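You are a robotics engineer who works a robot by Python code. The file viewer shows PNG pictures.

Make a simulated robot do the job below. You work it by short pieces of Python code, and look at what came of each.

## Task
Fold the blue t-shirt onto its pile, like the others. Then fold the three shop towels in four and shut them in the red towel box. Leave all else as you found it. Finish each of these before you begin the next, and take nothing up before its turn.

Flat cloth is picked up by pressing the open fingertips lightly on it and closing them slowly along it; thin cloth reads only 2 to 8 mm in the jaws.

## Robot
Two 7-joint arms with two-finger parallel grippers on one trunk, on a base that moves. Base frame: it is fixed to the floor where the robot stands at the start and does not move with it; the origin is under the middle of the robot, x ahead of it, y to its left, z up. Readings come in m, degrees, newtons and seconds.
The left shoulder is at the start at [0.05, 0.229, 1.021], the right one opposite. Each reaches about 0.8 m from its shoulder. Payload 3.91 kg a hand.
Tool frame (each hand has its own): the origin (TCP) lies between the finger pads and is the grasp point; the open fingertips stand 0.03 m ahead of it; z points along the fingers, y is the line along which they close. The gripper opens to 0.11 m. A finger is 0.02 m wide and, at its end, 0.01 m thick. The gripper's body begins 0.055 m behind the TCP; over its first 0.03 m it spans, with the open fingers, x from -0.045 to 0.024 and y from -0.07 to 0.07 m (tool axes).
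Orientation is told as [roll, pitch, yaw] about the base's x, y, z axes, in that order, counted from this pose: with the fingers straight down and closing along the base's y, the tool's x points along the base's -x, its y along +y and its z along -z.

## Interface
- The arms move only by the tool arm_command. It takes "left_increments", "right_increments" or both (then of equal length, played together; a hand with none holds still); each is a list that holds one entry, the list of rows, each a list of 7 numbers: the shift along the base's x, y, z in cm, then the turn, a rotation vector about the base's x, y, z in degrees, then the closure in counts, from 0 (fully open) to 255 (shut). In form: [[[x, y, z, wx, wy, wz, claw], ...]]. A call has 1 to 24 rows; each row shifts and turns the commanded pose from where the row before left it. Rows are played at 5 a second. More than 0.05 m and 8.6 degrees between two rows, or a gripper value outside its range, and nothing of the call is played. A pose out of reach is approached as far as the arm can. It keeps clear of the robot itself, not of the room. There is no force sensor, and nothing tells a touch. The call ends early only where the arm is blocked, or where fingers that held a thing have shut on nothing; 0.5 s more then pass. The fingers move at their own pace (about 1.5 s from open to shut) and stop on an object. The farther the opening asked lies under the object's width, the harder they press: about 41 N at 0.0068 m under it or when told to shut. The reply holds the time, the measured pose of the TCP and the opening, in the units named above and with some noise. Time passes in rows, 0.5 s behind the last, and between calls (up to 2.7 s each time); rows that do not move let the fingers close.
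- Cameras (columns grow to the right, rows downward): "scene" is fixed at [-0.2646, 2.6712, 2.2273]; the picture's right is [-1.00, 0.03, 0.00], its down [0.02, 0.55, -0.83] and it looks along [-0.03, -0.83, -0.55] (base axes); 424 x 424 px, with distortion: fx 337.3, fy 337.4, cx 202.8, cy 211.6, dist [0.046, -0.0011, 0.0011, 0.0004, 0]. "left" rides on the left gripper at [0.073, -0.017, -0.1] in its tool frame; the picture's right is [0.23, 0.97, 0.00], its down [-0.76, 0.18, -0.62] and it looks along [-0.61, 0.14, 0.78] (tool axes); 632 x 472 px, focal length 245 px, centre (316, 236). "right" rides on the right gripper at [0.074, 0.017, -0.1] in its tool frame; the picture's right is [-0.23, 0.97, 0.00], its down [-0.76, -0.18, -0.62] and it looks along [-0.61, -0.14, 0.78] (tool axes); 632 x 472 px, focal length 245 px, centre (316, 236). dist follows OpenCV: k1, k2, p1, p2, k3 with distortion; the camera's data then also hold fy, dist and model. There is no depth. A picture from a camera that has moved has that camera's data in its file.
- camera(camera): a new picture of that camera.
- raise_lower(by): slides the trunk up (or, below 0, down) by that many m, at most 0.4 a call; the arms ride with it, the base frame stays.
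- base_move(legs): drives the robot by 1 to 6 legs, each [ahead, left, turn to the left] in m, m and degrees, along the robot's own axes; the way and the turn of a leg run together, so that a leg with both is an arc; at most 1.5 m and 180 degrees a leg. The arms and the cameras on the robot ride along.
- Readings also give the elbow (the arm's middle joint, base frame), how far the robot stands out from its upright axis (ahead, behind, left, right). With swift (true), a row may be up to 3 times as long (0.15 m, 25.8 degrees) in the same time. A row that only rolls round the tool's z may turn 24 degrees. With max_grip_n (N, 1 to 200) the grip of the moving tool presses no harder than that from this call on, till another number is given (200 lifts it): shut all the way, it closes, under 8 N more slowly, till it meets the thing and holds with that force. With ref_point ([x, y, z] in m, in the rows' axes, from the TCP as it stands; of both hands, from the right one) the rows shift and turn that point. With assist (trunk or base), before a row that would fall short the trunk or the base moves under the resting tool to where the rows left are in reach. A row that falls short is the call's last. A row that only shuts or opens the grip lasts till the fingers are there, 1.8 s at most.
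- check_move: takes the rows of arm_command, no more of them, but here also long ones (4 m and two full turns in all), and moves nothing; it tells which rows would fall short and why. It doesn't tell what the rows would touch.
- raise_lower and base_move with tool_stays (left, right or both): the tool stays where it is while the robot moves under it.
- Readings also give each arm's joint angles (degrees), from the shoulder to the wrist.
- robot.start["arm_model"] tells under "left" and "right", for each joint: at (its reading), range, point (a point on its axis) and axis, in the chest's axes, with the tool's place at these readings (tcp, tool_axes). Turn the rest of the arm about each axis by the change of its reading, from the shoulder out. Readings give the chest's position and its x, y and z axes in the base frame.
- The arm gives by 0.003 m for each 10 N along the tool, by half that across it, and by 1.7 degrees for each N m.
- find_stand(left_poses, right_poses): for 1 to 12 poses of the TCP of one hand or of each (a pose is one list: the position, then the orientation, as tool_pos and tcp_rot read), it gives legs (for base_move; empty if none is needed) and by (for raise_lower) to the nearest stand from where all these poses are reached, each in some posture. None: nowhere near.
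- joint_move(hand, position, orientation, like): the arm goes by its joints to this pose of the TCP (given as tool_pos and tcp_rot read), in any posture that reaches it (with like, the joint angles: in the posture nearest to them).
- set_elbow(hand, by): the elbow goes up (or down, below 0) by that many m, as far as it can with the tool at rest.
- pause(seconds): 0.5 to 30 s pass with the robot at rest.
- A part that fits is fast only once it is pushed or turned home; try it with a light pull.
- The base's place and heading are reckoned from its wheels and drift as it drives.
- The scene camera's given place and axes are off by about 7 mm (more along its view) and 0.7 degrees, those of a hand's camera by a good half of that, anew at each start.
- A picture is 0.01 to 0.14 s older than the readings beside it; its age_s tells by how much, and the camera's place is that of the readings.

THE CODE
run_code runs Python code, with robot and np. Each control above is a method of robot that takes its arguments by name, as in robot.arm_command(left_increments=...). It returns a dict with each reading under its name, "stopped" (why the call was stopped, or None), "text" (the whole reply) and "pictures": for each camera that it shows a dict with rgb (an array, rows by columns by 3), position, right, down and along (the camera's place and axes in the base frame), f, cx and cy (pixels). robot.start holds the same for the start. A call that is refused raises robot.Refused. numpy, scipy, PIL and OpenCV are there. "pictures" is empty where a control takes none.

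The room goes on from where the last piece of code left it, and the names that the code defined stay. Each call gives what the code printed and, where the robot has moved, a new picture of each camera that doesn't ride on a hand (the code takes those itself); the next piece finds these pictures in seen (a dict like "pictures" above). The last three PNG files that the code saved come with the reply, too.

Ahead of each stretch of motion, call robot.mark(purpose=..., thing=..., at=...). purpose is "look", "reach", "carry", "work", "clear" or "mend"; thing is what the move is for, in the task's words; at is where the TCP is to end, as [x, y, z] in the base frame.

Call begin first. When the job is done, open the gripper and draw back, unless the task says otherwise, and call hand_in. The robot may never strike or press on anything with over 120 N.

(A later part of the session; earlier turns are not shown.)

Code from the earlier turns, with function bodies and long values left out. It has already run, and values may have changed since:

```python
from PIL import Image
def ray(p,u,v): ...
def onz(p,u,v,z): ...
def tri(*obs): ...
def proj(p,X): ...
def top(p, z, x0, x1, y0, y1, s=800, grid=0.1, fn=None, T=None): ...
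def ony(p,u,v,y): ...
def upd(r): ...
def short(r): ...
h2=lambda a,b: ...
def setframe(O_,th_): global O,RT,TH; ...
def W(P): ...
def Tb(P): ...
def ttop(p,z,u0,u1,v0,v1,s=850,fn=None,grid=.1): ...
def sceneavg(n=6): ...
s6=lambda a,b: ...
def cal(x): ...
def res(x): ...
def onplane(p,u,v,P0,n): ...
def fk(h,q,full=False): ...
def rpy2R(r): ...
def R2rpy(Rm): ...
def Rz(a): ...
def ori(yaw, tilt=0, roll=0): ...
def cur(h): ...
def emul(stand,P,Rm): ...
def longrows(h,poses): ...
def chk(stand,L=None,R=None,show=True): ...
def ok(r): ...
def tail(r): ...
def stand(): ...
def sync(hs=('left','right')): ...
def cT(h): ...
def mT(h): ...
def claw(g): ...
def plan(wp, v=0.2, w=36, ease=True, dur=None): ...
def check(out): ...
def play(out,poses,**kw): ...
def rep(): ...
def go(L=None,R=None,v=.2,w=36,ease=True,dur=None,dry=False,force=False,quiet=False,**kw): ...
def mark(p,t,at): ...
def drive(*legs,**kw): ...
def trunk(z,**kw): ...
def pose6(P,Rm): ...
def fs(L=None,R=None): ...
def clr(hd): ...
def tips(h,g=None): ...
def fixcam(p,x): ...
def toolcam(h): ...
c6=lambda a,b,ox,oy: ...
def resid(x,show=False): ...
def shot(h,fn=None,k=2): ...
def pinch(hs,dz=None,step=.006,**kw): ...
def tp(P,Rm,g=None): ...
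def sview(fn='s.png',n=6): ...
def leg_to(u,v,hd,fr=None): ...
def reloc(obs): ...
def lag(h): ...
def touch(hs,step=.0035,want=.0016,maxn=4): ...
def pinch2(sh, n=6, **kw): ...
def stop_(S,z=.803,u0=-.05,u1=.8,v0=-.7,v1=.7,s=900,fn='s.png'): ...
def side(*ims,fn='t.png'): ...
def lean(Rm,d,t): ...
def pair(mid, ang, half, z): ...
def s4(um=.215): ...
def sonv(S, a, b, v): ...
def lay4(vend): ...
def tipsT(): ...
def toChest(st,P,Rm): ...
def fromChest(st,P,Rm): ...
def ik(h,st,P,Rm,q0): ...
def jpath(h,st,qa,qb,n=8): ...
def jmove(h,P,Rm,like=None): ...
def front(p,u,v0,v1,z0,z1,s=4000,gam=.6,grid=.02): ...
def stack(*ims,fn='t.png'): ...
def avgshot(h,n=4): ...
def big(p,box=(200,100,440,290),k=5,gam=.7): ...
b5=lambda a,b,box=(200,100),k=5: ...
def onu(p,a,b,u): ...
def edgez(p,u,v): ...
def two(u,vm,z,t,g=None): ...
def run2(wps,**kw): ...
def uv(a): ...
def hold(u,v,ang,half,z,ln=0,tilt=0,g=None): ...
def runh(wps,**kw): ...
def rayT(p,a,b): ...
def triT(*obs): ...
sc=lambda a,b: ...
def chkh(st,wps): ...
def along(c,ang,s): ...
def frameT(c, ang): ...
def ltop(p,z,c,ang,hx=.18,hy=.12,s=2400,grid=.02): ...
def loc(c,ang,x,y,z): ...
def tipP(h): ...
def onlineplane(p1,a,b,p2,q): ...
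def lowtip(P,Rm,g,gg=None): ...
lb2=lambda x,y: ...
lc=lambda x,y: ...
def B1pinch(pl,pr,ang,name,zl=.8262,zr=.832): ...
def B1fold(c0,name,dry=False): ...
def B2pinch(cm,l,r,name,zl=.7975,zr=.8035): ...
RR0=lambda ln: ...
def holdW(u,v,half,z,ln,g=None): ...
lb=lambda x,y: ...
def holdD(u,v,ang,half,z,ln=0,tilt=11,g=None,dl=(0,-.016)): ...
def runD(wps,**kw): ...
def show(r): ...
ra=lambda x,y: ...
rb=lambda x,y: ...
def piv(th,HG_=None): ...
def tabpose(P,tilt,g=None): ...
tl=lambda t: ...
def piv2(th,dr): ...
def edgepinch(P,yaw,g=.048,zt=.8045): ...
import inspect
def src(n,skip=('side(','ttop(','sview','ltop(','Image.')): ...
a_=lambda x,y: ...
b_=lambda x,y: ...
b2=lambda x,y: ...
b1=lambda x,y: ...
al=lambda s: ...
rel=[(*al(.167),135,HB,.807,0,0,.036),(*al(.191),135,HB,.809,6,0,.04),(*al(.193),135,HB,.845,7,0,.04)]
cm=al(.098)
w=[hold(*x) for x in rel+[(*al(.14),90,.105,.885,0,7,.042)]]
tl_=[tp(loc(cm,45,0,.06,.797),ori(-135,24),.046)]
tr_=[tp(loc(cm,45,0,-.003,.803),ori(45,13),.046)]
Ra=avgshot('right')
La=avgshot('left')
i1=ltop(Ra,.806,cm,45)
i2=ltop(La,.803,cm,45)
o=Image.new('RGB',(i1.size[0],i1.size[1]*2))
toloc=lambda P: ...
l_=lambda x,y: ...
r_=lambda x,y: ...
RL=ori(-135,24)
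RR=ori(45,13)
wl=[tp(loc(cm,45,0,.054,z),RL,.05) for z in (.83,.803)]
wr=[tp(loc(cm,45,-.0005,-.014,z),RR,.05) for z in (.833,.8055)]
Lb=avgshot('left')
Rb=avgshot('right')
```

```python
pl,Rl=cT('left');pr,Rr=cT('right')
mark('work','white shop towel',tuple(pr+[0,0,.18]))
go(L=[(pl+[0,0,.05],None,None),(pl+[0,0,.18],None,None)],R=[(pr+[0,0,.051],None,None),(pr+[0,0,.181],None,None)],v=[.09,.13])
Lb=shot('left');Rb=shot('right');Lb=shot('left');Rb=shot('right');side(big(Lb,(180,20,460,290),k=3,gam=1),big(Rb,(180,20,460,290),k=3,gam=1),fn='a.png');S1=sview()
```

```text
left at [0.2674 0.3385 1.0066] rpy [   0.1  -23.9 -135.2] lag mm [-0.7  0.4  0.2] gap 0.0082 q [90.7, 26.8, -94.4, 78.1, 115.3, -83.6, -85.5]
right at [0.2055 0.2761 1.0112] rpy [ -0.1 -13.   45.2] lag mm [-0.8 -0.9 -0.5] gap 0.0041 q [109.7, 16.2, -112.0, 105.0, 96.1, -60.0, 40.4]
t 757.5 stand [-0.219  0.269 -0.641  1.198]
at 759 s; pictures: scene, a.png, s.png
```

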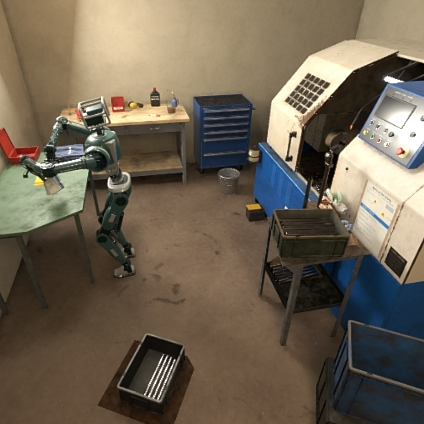

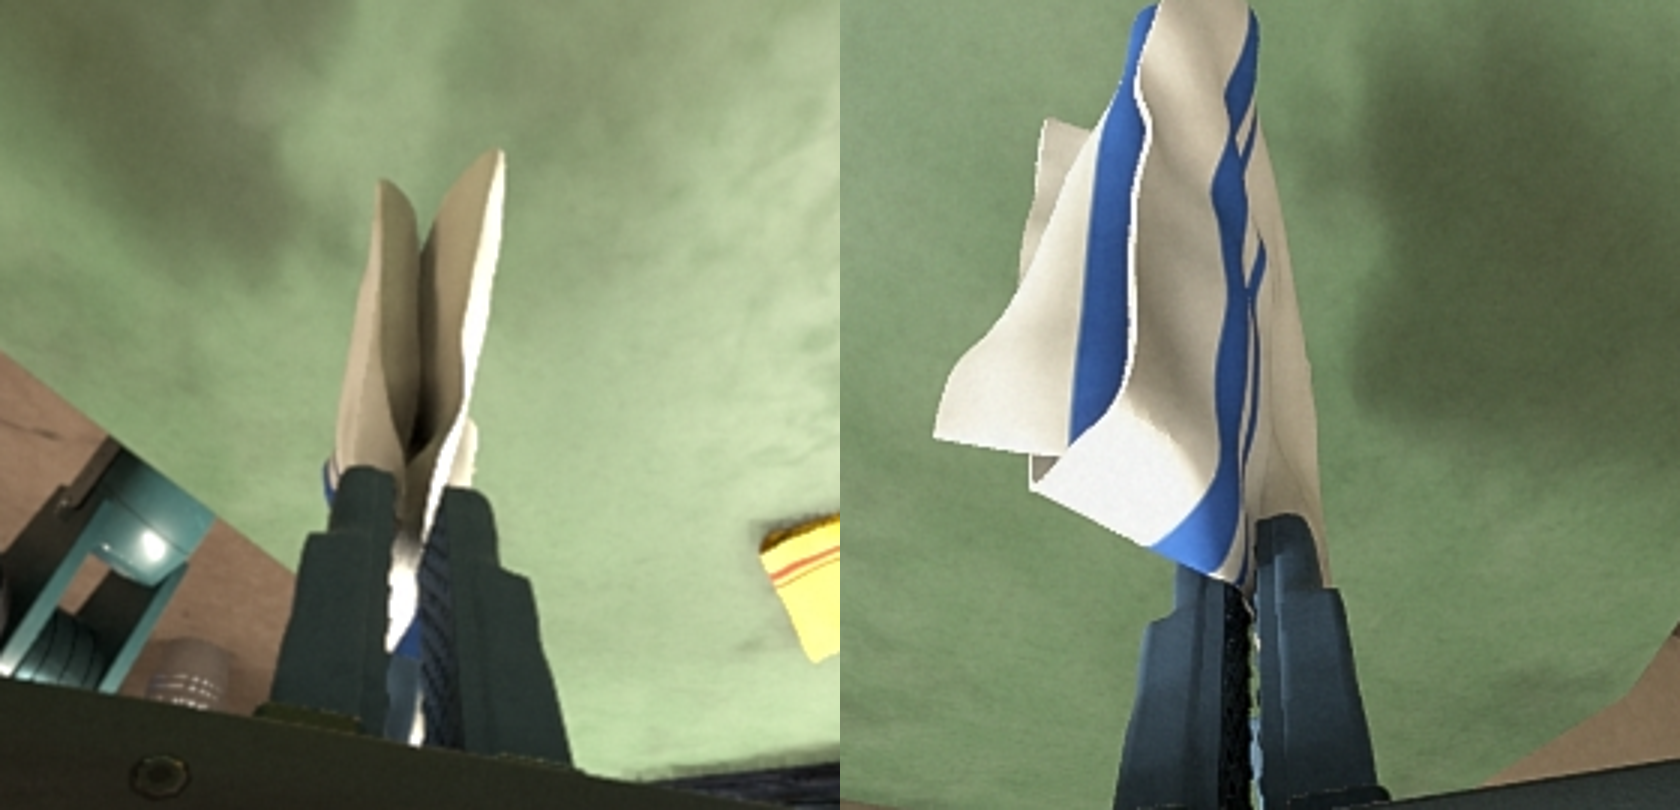

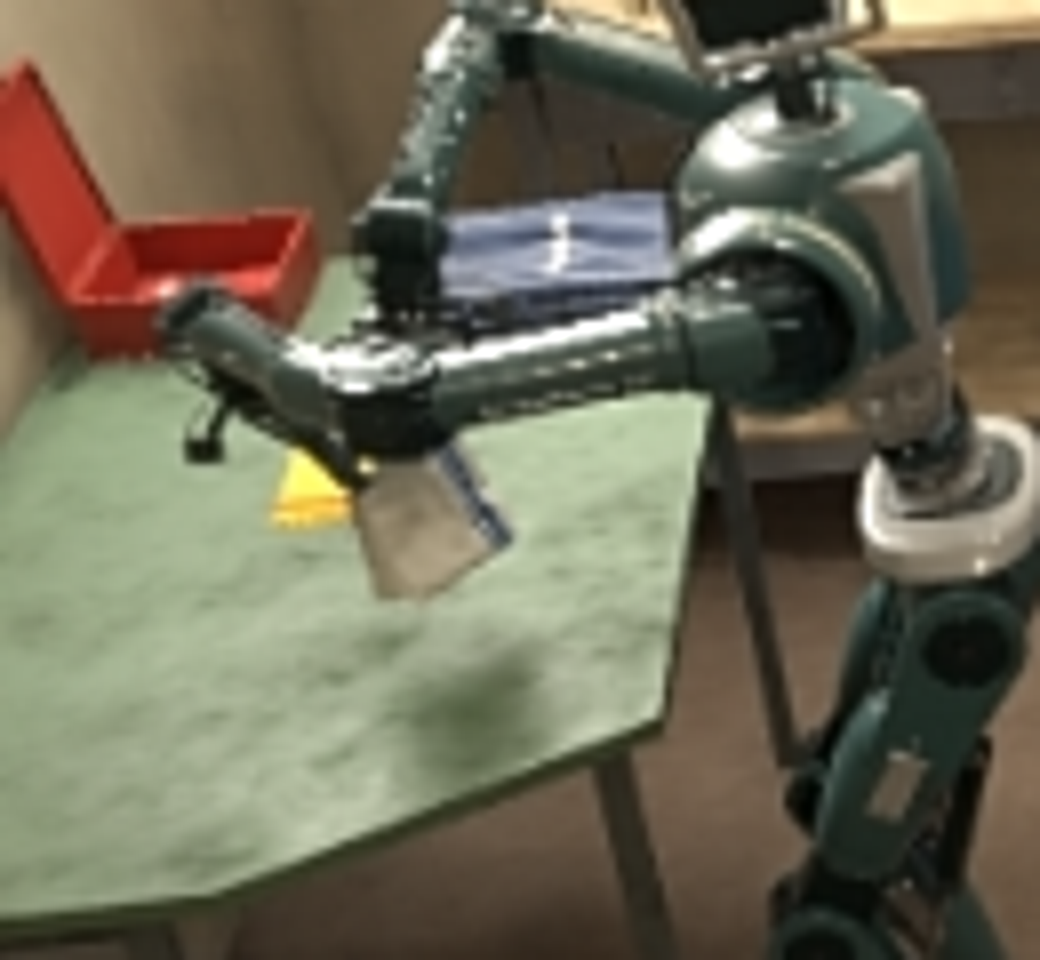

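```python
pl=tipP('left');pr=tipP('right')
mark('clear','white shop towel',(.29,.46,1.03))
wl=[tp(pl+[.002,.002,.003],ori(-135,24),.04),tp(pl+[.025,.025,.035],ori(-133,24),.04),tp((.27,.46,1.05),ori(-100,16),.04)]
wr=[tp(pr,ori(45,13),0),tp(pr+[0,0,.006],ori(45,14),0),tp(pr+[.01,-.06,.05],ori(25,18),0)]
go(L=wl,R=wr,v=.15,dur=[.7,0,0])
Lb=shot('left');Rb=shot('right');Lb=shot('left');Rb=shot('right');side(big(Lb,(180,120,460,390),k=3,gam=1),big(Rb,(180,0,460,270),k=3,gam=1),fn='a.png');S1=sview()
```

```text
left at [0.2712 0.4687 1.0792] rpy [ -0.1 -16.1 -99.8] lag mm [-0.2  0.6  0.4] gap 0.0398 q [101.7, 48.7, -95.5, 92.3, 111.2, -84.1, -56.1]
right at [0.2116 0.2163 1.0605] rpy [ -0.1 -18.1  25.1] lag mm [-1.  -1.5 -0.5] gap 0.0041 q [118.2, 26.7, -113.2, 114.2, 93.4, -61.9, 59.9]
t 762.0 stand [-0.219  0.269 -0.641  1.2  ]
at 763 s; pictures: scene, a.png, s.png
```

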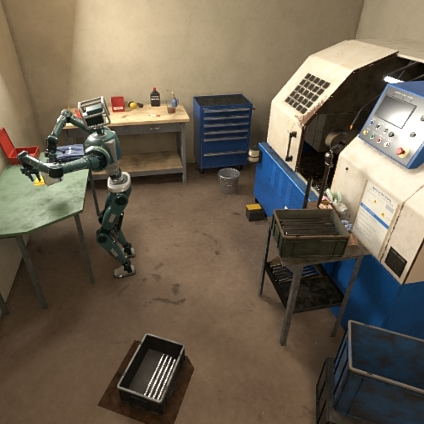

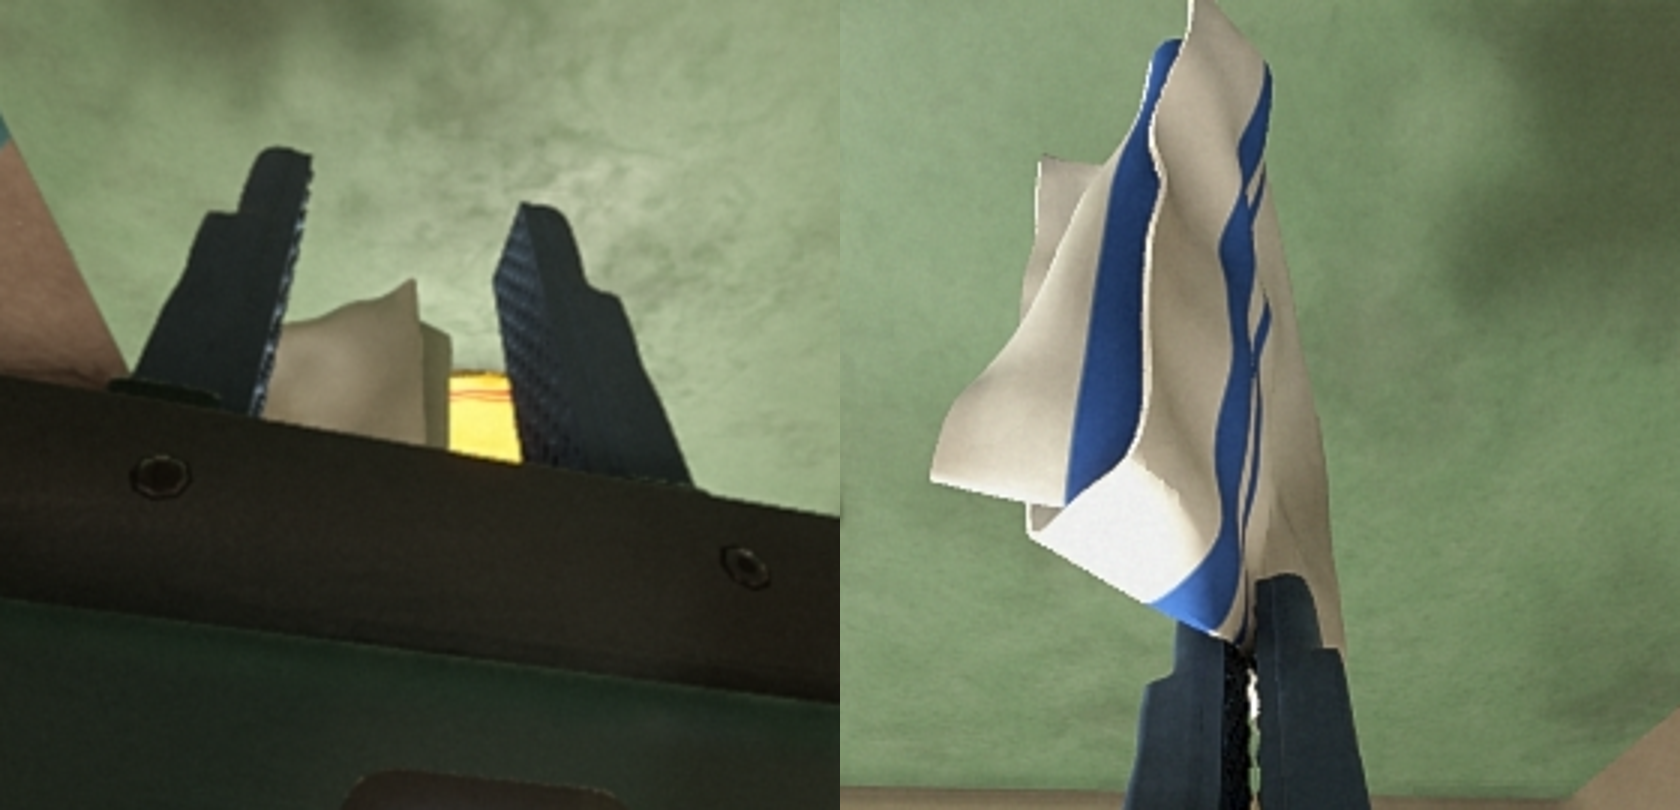

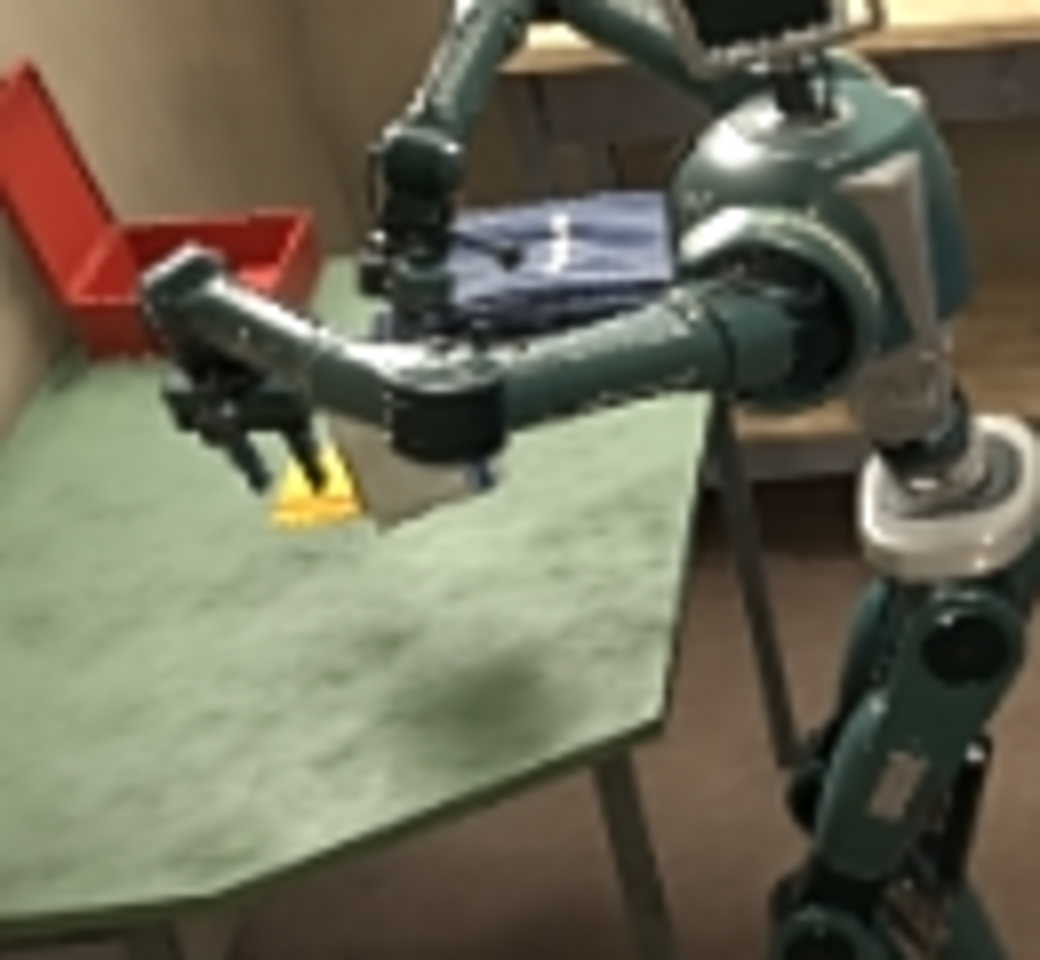

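```python
mark('carry','white shop towel',(0.607,-0.45,0.85))
drive(leg_to(-.193,-.269,30))
trunk(1.05,tool_stays='both')
rep()
Rb=avgshot('right',2);side(big(Rb,(0,0,632,400),k=2,gam=1),fn='a.png');S1=sview()
```

```text
stand [-0.193 -0.271 30.34   1.2  ]
left at [0.1255 0.152  1.0799] rpy [ -0.1 -16.3 -69. ] lag mm [0. 0. 0.] gap 0.0398 q [114.8, 42.3, -89.7, 79.5, 119.9, -101.1, -55.5]
right at [ 0.203  -0.0939  1.0609] rpy [ -0.2 -18.1  56.3] lag mm [0. 0. 0.] gap 0.0041 q [129.8, 27.2, -101.8, 103.5, 112.2, -77.3, 48.0]
t 771.5 stand [-0.192 -0.271 30.34   1.053]
at 772 s; pictures: scene, a.png, s.png
```

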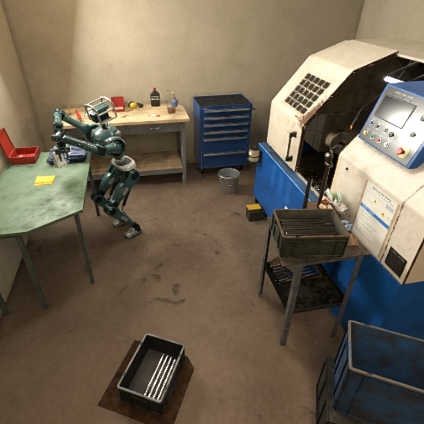

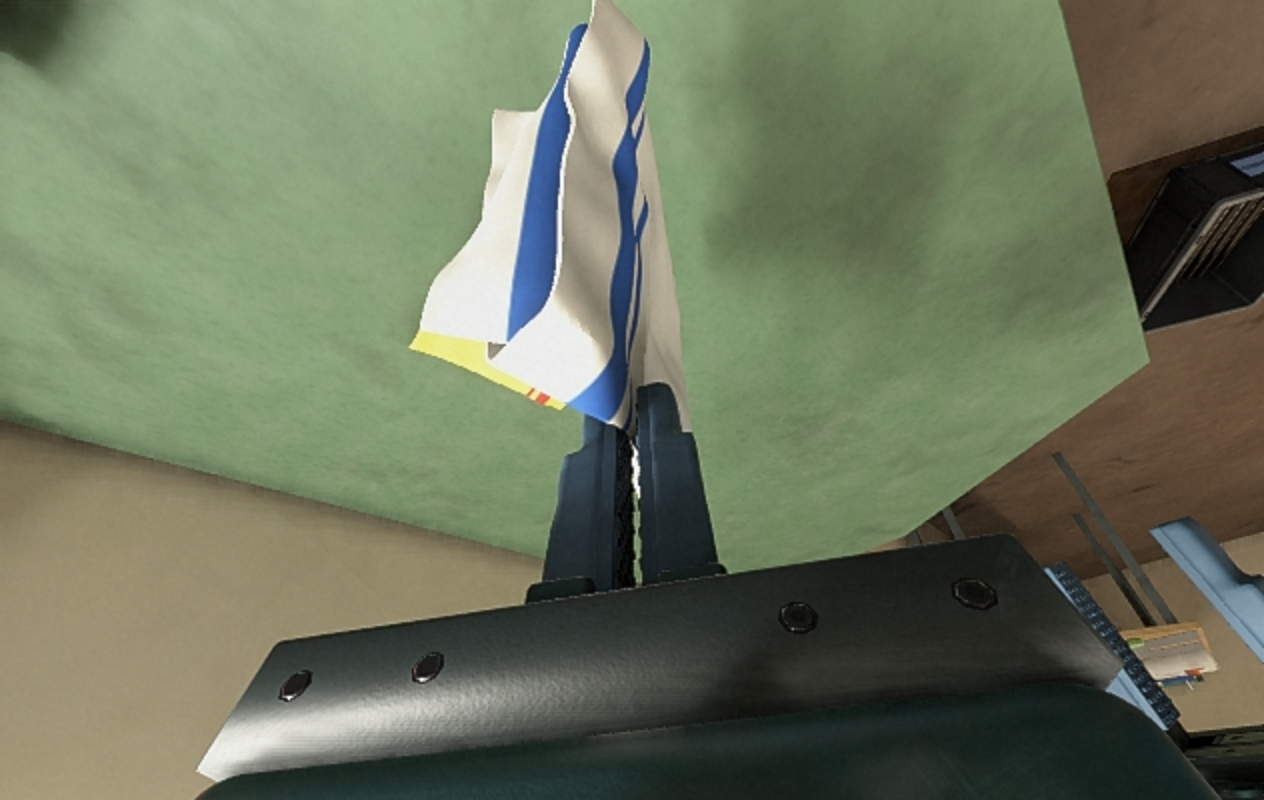

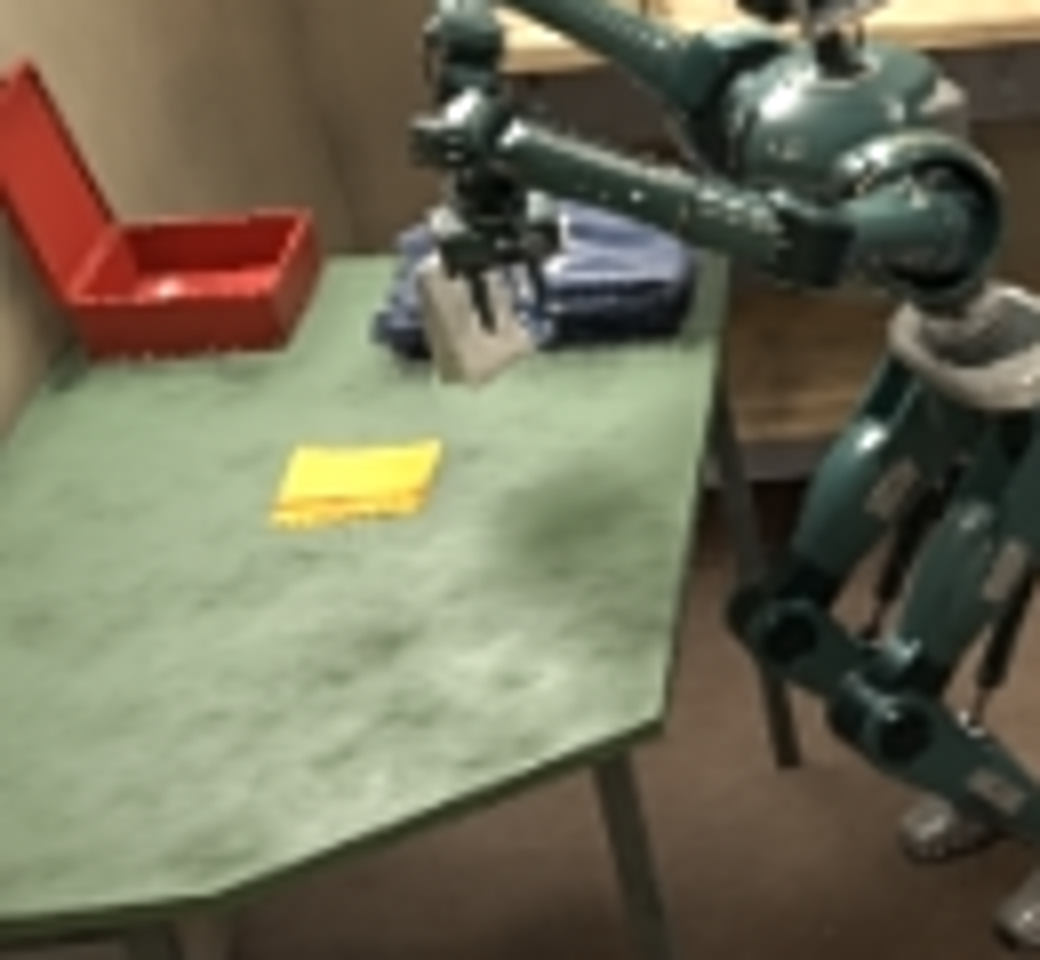

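```python
wps=[tp((0.36,-0.29,1.045),ori(28,19),0),tp((0.50,-0.55,1.04),ori(2,22),0)]
go(R=wps,v=[.2,.2],w=36)
A=avgshot('right',2)
side(big(A,box=(0,0,632,400),k=2),fn='a.png')
ttop(A,0.876,0.45,0.80,-0.70,-0.33,s=2500,fn='b.png',grid=.05)
```

```text
left at [0.1254 0.1521 1.0791] rpy [ -0.1 -16.3 -69. ] lag mm [-0.1  0.1 -0.8] gap 0.0398 q [115.1, 42.1, -89.6, 79.2, 120.1, -101.5, -55.5]
right at [ 0.4897 -0.5514  1.0675] rpy [  0.  -21.9   2. ] lag mm [ 0.9 -1.  -0.3] gap 0.0041 q [140.1, 76.3, -115.6, 76.3, 85.5, -95.5, 24.2]
t 775.1 stand [-0.192 -0.271 30.34   1.049]
at 776 s; pictures: scene, a.png, b.png
```

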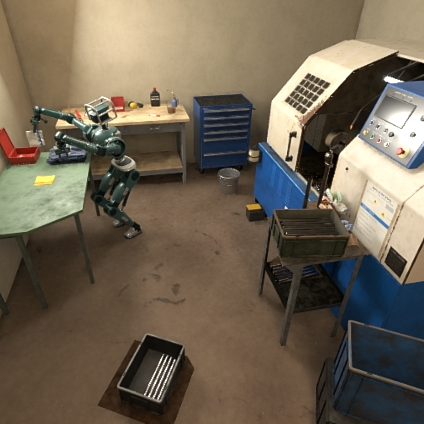

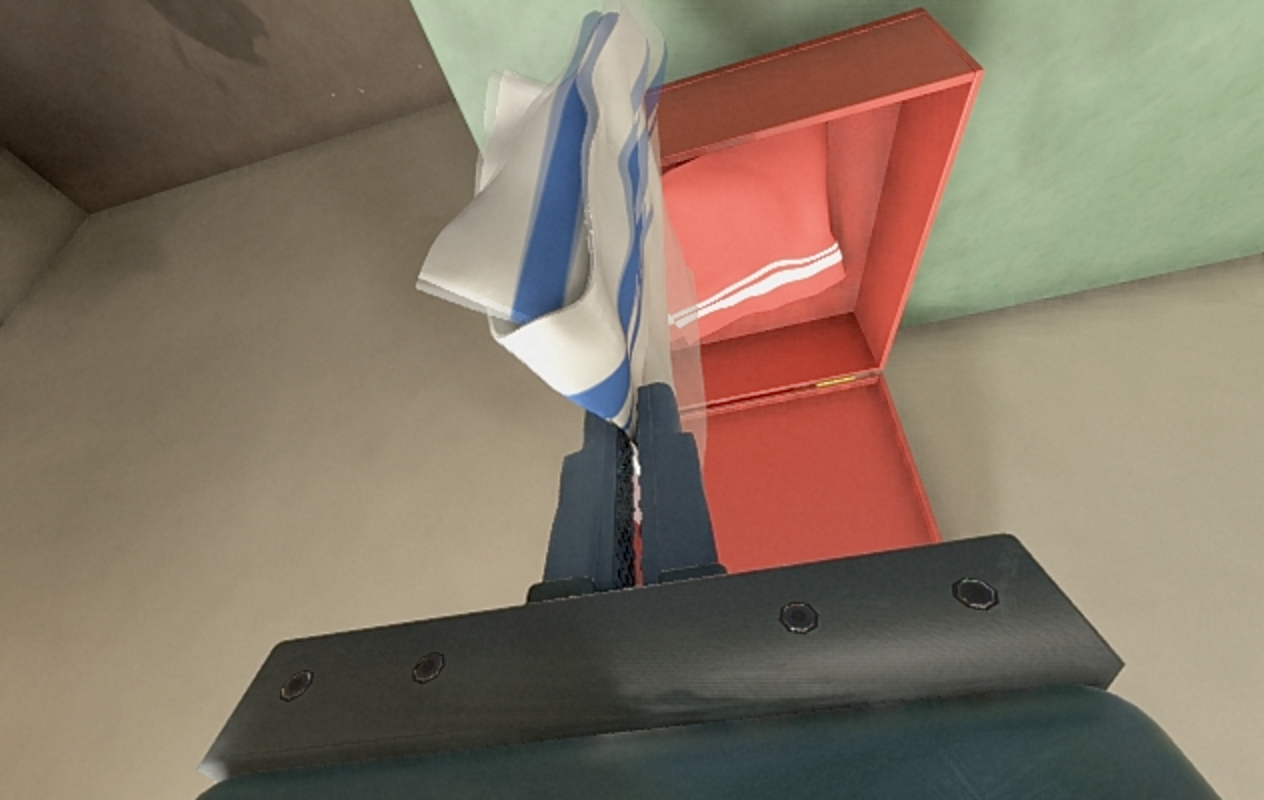

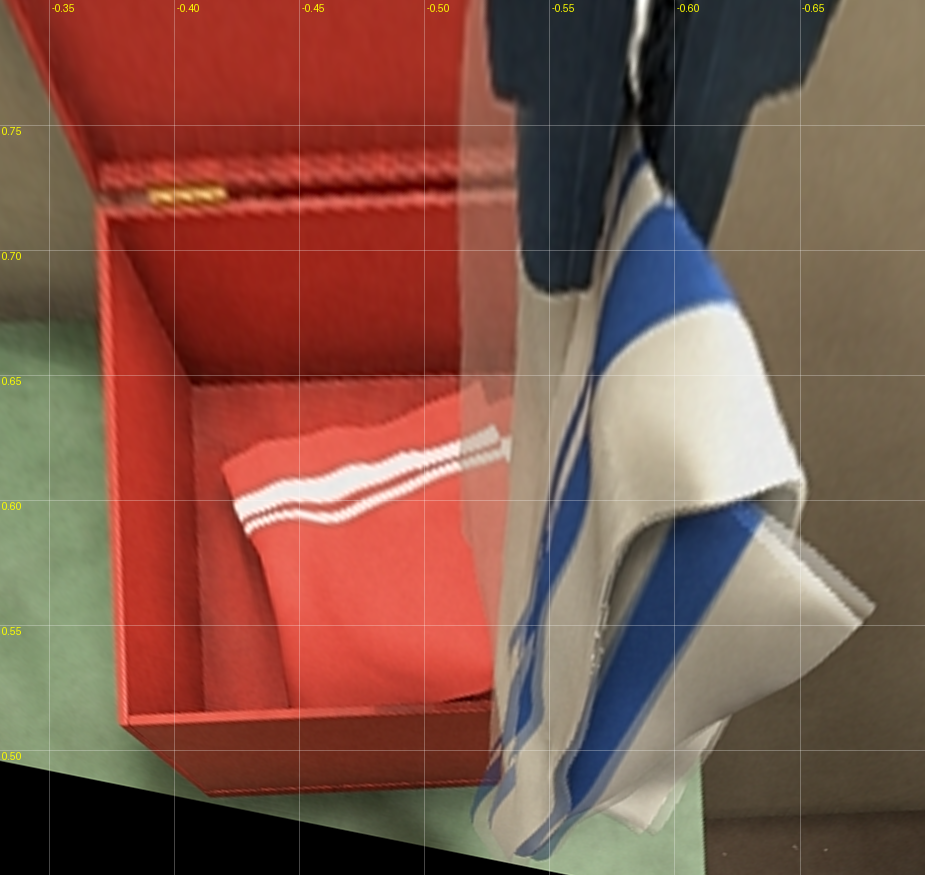

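```python
wps=[tp((0.565,-0.637,1.02),ori(2,24),0),tp((0.588,-0.648,0.975),ori(2,23),0),tp((0.604,-0.602,0.945),ori(2,19),0),tp((0.614,-0.542,0.915),ori(2,16),0)]
go(R=wps,v=[.16,.1,.1,.09])
A=avgshot('right',2)
side(big(A,box=(0,0,632,400),k=2,gam=.9),fn='a.png')
ttop(A,0.88,0.47,0.80,-0.70,-0.34,s=2500,fn='b.png',grid=.05)
```

```text
left at [0.1255 0.1523 1.0789] rpy [ -0.1 -16.3 -69. ] lag mm [ 0.1  0.3 -1. ] gap 0.0398 q [115.1, 42.2, -89.6, 79.2, 120.0, -101.4, -55.5]
right at [ 0.6059 -0.5428  0.9429] rpy [  0.2 -16.2   2.1] lag mm [ 0.2 -0.5 -0.9] gap 0.0041 q [106.6, 53.5, -112.2, 29.6, 101.8, -78.0, 2.9]
t 780.0 stand [-0.192 -0.271 30.34   1.05 ]
at 780 s; pictures: scene, a.png, b.png
```

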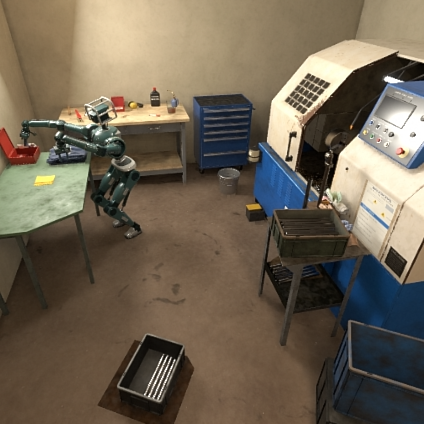

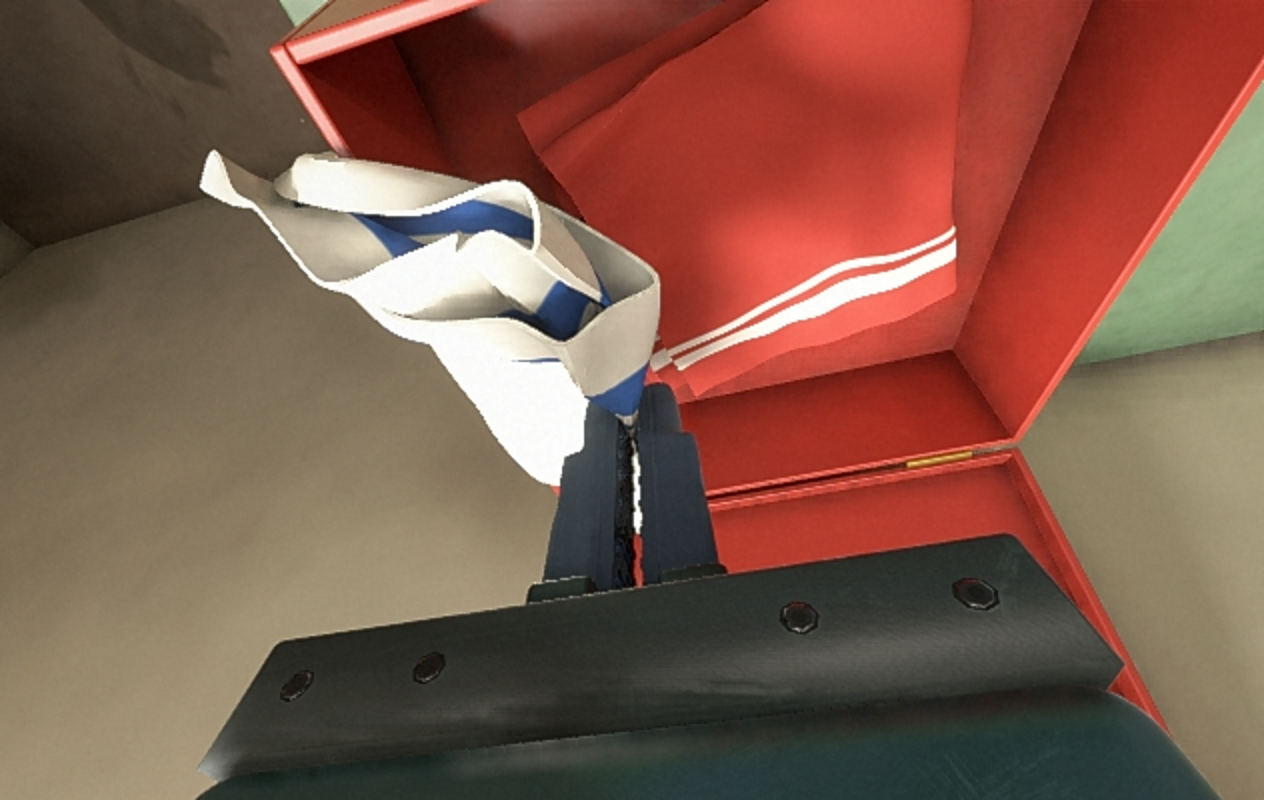

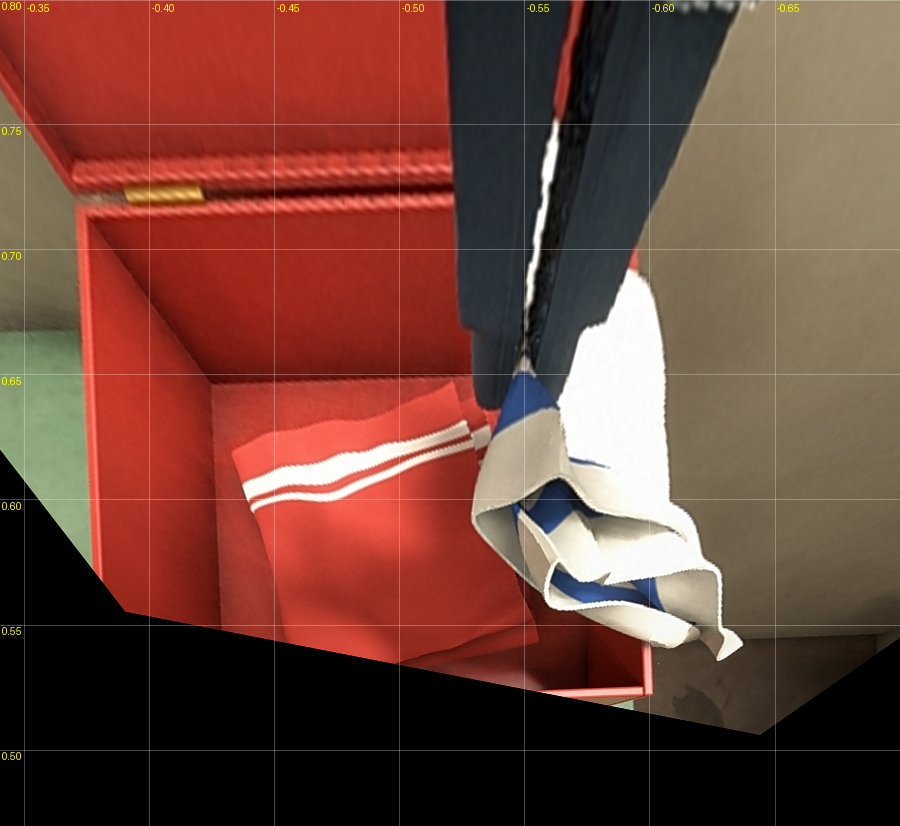

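```python
wps=[tp((0.617,-0.497,0.877),ori(2,16),0),tp((0.619,-0.466,0.845),ori(2,16),0),tp((0.619,-0.443,0.825),ori(2,15),0)]
go(R=wps,v=[.08,.07,.05])
A=avgshot('right',3)
side(big(A,box=(0,0,632,400),k=2,gam=1),fn='a.png')
ttop(A,0.82,0.47,0.80,-0.70,-0.34,s=2500,fn='b.png',grid=.05)
```

```text
left at [0.1254 0.1522 1.079 ] rpy [ -0.1 -16.3 -69. ] lag mm [-0.1  0.2 -0.9] gap 0.0398 q [115.1, 42.1, -89.6, 79.1, 120.1, -101.6, -55.5]
right at [ 0.6116 -0.4442  0.8539] rpy [  0.2 -15.3   1.9] lag mm [ 0.4 -0.9 -0.1] gap 0.0044 q [96.7, 46.0, -114.7, 33.8, 105.5, -68.2, 14.9]
t 782.8 stand [-0.192 -0.271 30.332  1.049]
at 783 s; pictures: scene, a.png, b.png
```

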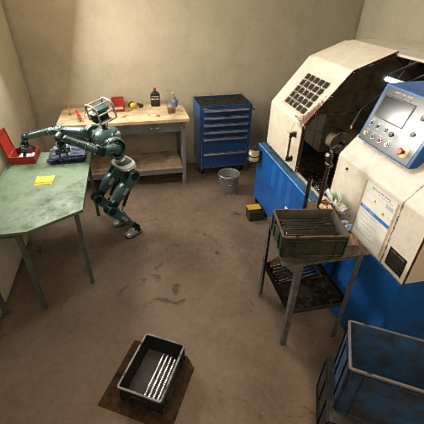

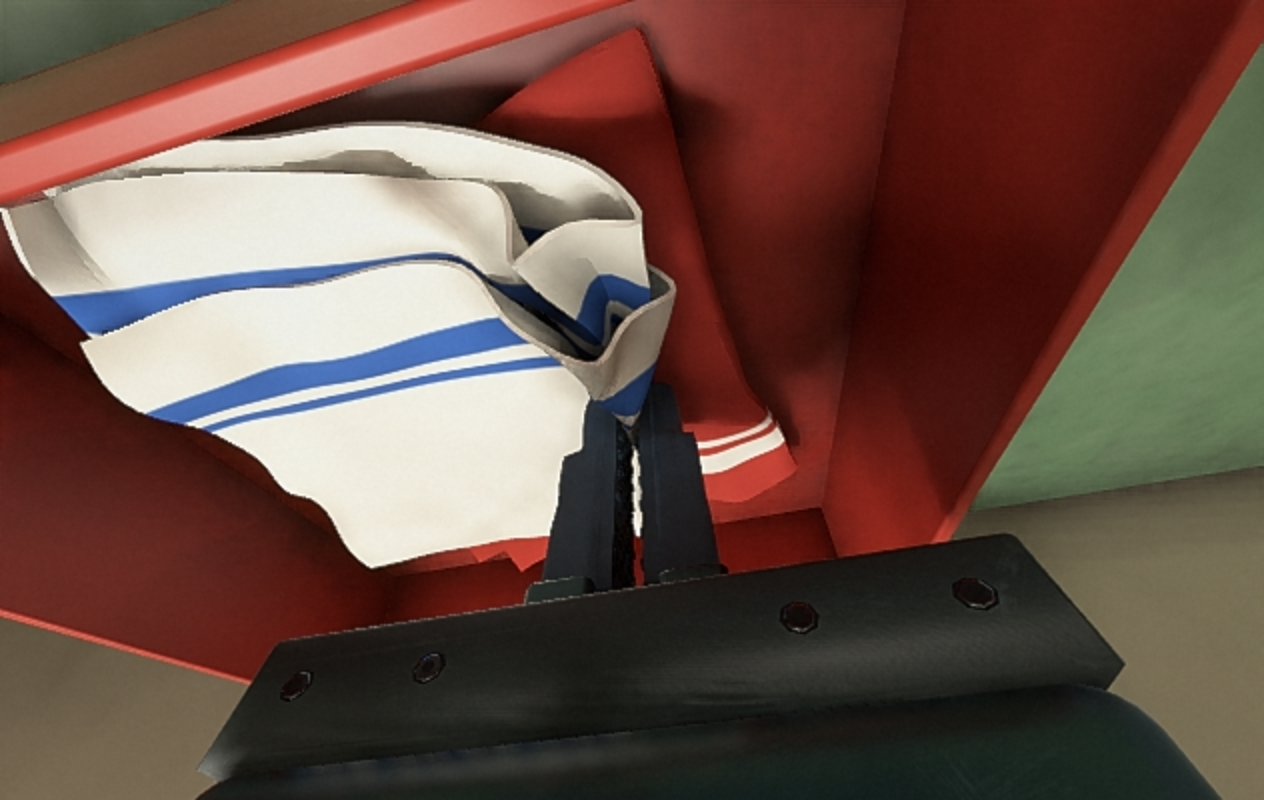

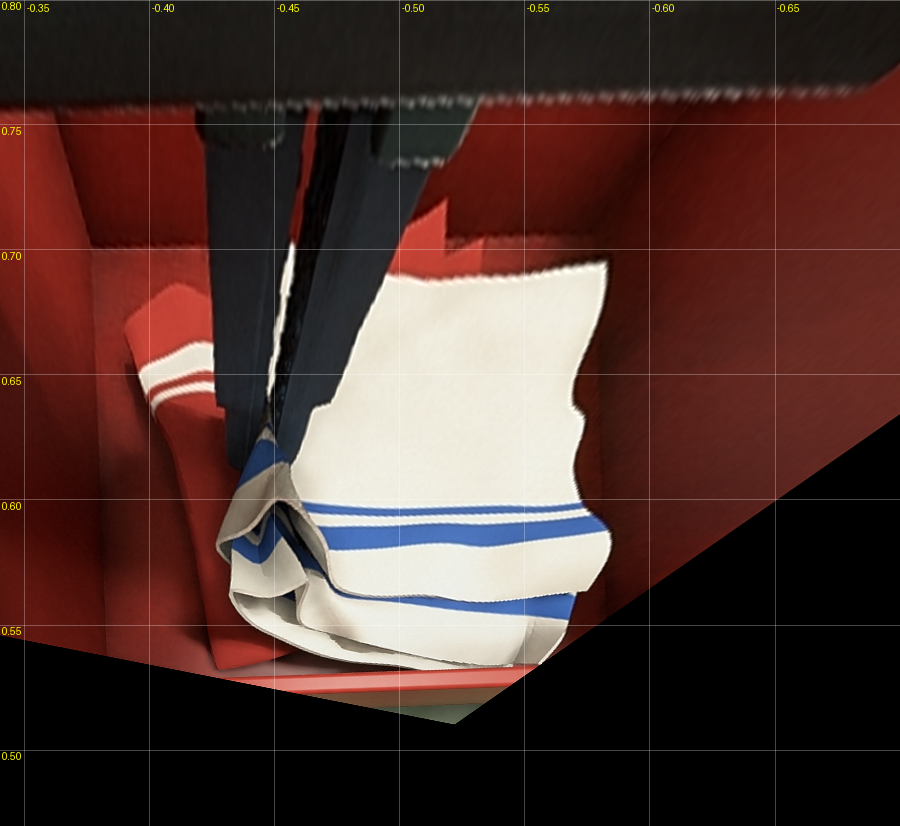

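```python
mark('clear','white shop towel',(0.59,-0.46,0.90))
Rb_=ori(2,15)
go(R=[tp((0.619,-0.432,0.8225),Rb_,.026),tp((0.619,-0.421,0.8225),Rb_,.024),tp((0.616,-0.421,0.85),Rb_,.024),tp((0.585,-0.455,0.885),ori(2,13),.022)],v=[.02,.03,.08,.1],dur=[.7,.4,0,0])
A=avgshot('right',3)
side(big(A,box=(100,0,532,330),k=3,gam=1),fn='a.png')
ttop(A,0.82,0.47,0.80,-0.70,-0.34,s=2500,fn='b.png',grid=.05)
```

```text
left at [0.1254 0.1523 1.0789] rpy [ -0.2 -16.3 -69. ] lag mm [-0.   0.3 -1. ] gap 0.0398 q [115.0, 42.2, -89.6, 79.3, 120.0, -101.4, -55.5]
right at [ 0.5785 -0.4558  0.9139] rpy [  0.1 -13.1   2. ] lag mm [ 0.2 -0.6 -0.3] gap 0.0211 q [109.0, 54.0, -118.4, 49.3, 102.1, -75.3, 21.3]
t 785.9 stand [-0.192 -0.271 30.34   1.05 ]
at 786 s; pictures: scene, a.png, b.png
```

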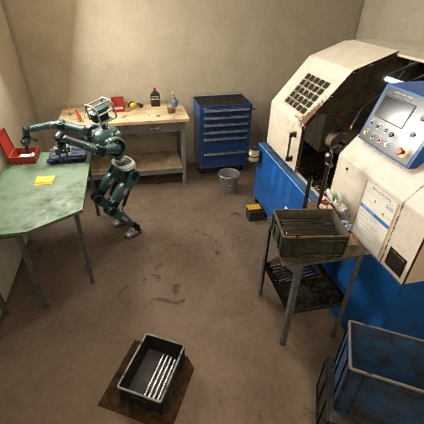

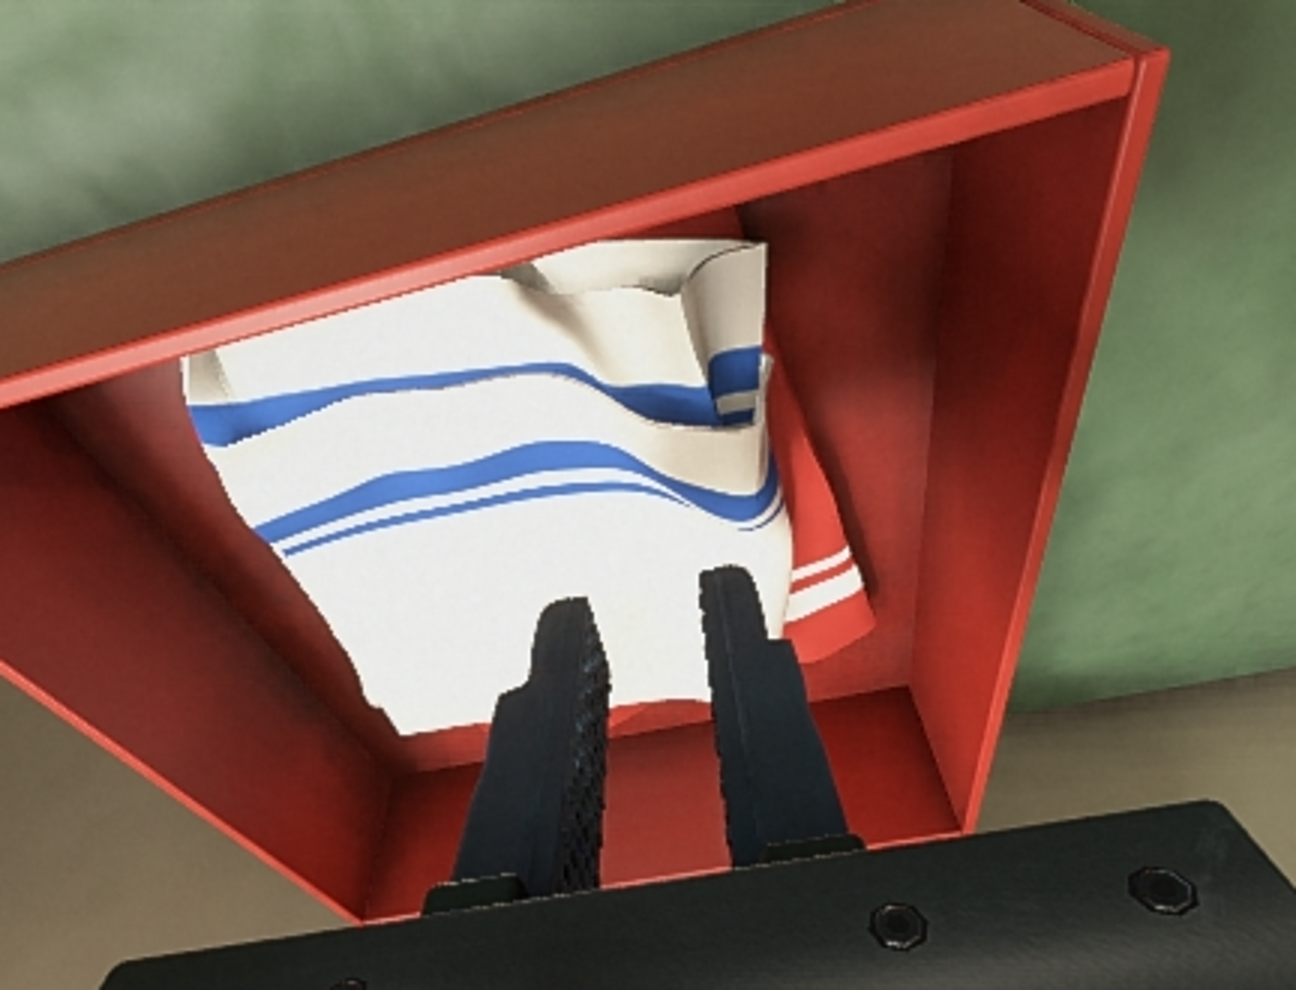

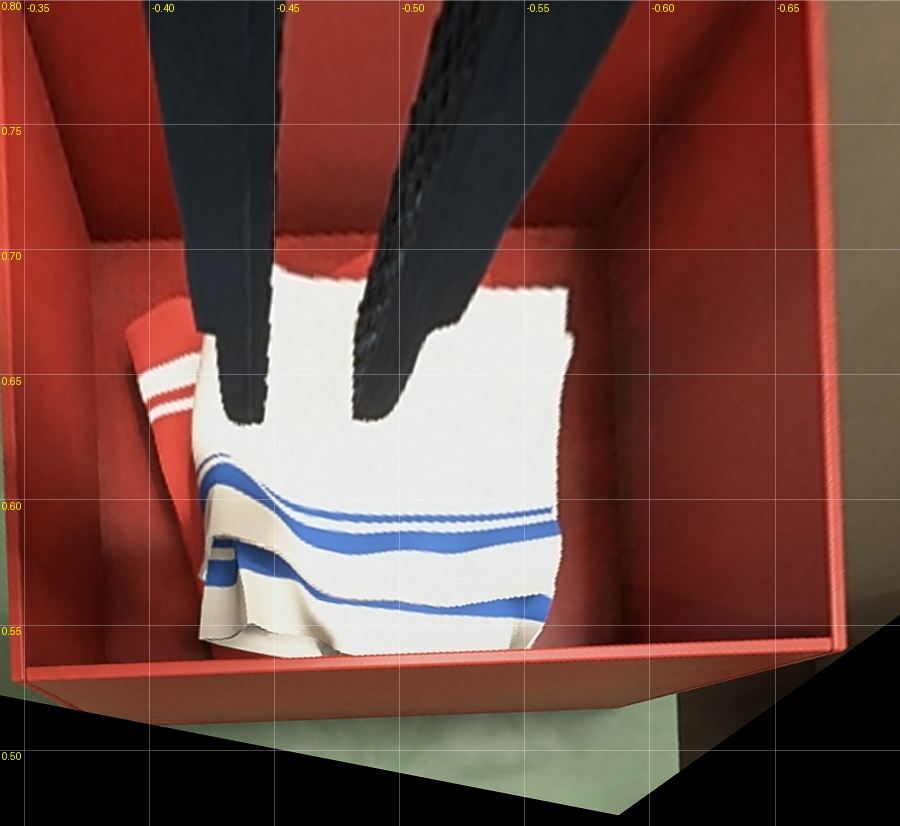

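```python
mark('work','white shop towel',(0.56,-0.436,0.848))
Rp=ori(2,12)
go(R=[tp((0.57,-0.45,0.856),Rp,.014),tp((0.568,-0.44,0.833),Rp,.014),tp((0.568,-0.434,0.8175),Rp,.014)],v=[.1,.05,.03])
mark('clear','white shop towel',(0.56,-0.47,0.96))
go(R=[tp((0.568,-0.435,0.85),Rp,.014),tp((0.575,-0.47,0.94),ori(4,7),.03)],v=[.08,.16])
B=avgshot('right',3)
side(big(B,box=(100,0,532,330),k=3,gam=1),fn='a.png')
ttop(B,0.82,0.47,0.80,-0.70,-0.34,s=2500,fn='b.png',grid=.05)
print(robot.start['arm_model']['right'])
```

```text
left at [0.1251 0.1522 1.0791] rpy [ -0.1 -16.3 -69. ] lag mm [-0.4  0.2 -0.8] gap 0.0398 q [115.0, 42.2, -89.6, 79.3, 120.0, -101.3, -55.5]
right at [ 0.5621 -0.4347  0.8479] rpy [  0.2 -12.3   1.9] lag mm [ 0.3 -0.5  1.1] gap 0.0139 q [102.4, 55.4, -117.8, 56.6, 100.1, -68.5, 28.0]
t 787.9 stand [-0.193 -0.271 30.332  1.05 ]
left at [0.1254 0.1523 1.0789] rpy [ -0.1 -16.3 -69. ] lag mm [-0.   0.3 -1. ] gap 0.0398 q [115.0, 42.2, -89.6, 79.3, 120.0, -101.3, -55.5]
right at [ 0.5714 -0.47    0.9694] rpy [ 0.3 -7.1  4. ] lag mm [ 0.   0.2 -0.4] gap 0.0309 q [110.9, 49.2, -114.1, 36.2, 103.3, -89.2, 11.2]
t 790.2 stand [-0.192 -0.271 30.34   1.051]
{'at': [116.51, 38.26, -100.19, 87.77, -69.47, 97.32, -131.58], 'range': [[-66.0, 170.0], [-23.0, 147.0], [-147.0, 147.0], [2.0, 144.0], [-164.0, 164.0], [-115.0, 115.0], [-172.0, 172.0]], 'point': [[0.05, -0.1646, 0.0], [0.05, -0.229, 0.0], [0.1153, -0.2866, 0.0326], [0.2803, -0.4055, 0.1109], [0.3564, -0.3466, 0.1301], [0.4892, -0.194, 0.156], [0.4891, -0.1939, 0.101]], 'axis': [[0.0, -1.0, 0.0], [0.4464, 0.0, -0.8948], [0.7026, -0.6192, 0.3505], [-0.3414, 0.1389, 0.9296], [0.6512, 0.7482, 0.1273], [-0.7545, 0.6563, 0.0021], [-0.0017, 0.0013, -1.0]], 'slides': [False, False, False, False, False, False, False], 'tcp':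 [0.4889, -0.1938, -0.034], 'tool_axes': [[-1.0, -0.0099, 0.0017], [-0.0099, 1.0, 0.0013], [-0.0017, 0.0013, -1.0]]}
at 790 s; pictures: scene, a.png, b.png
```

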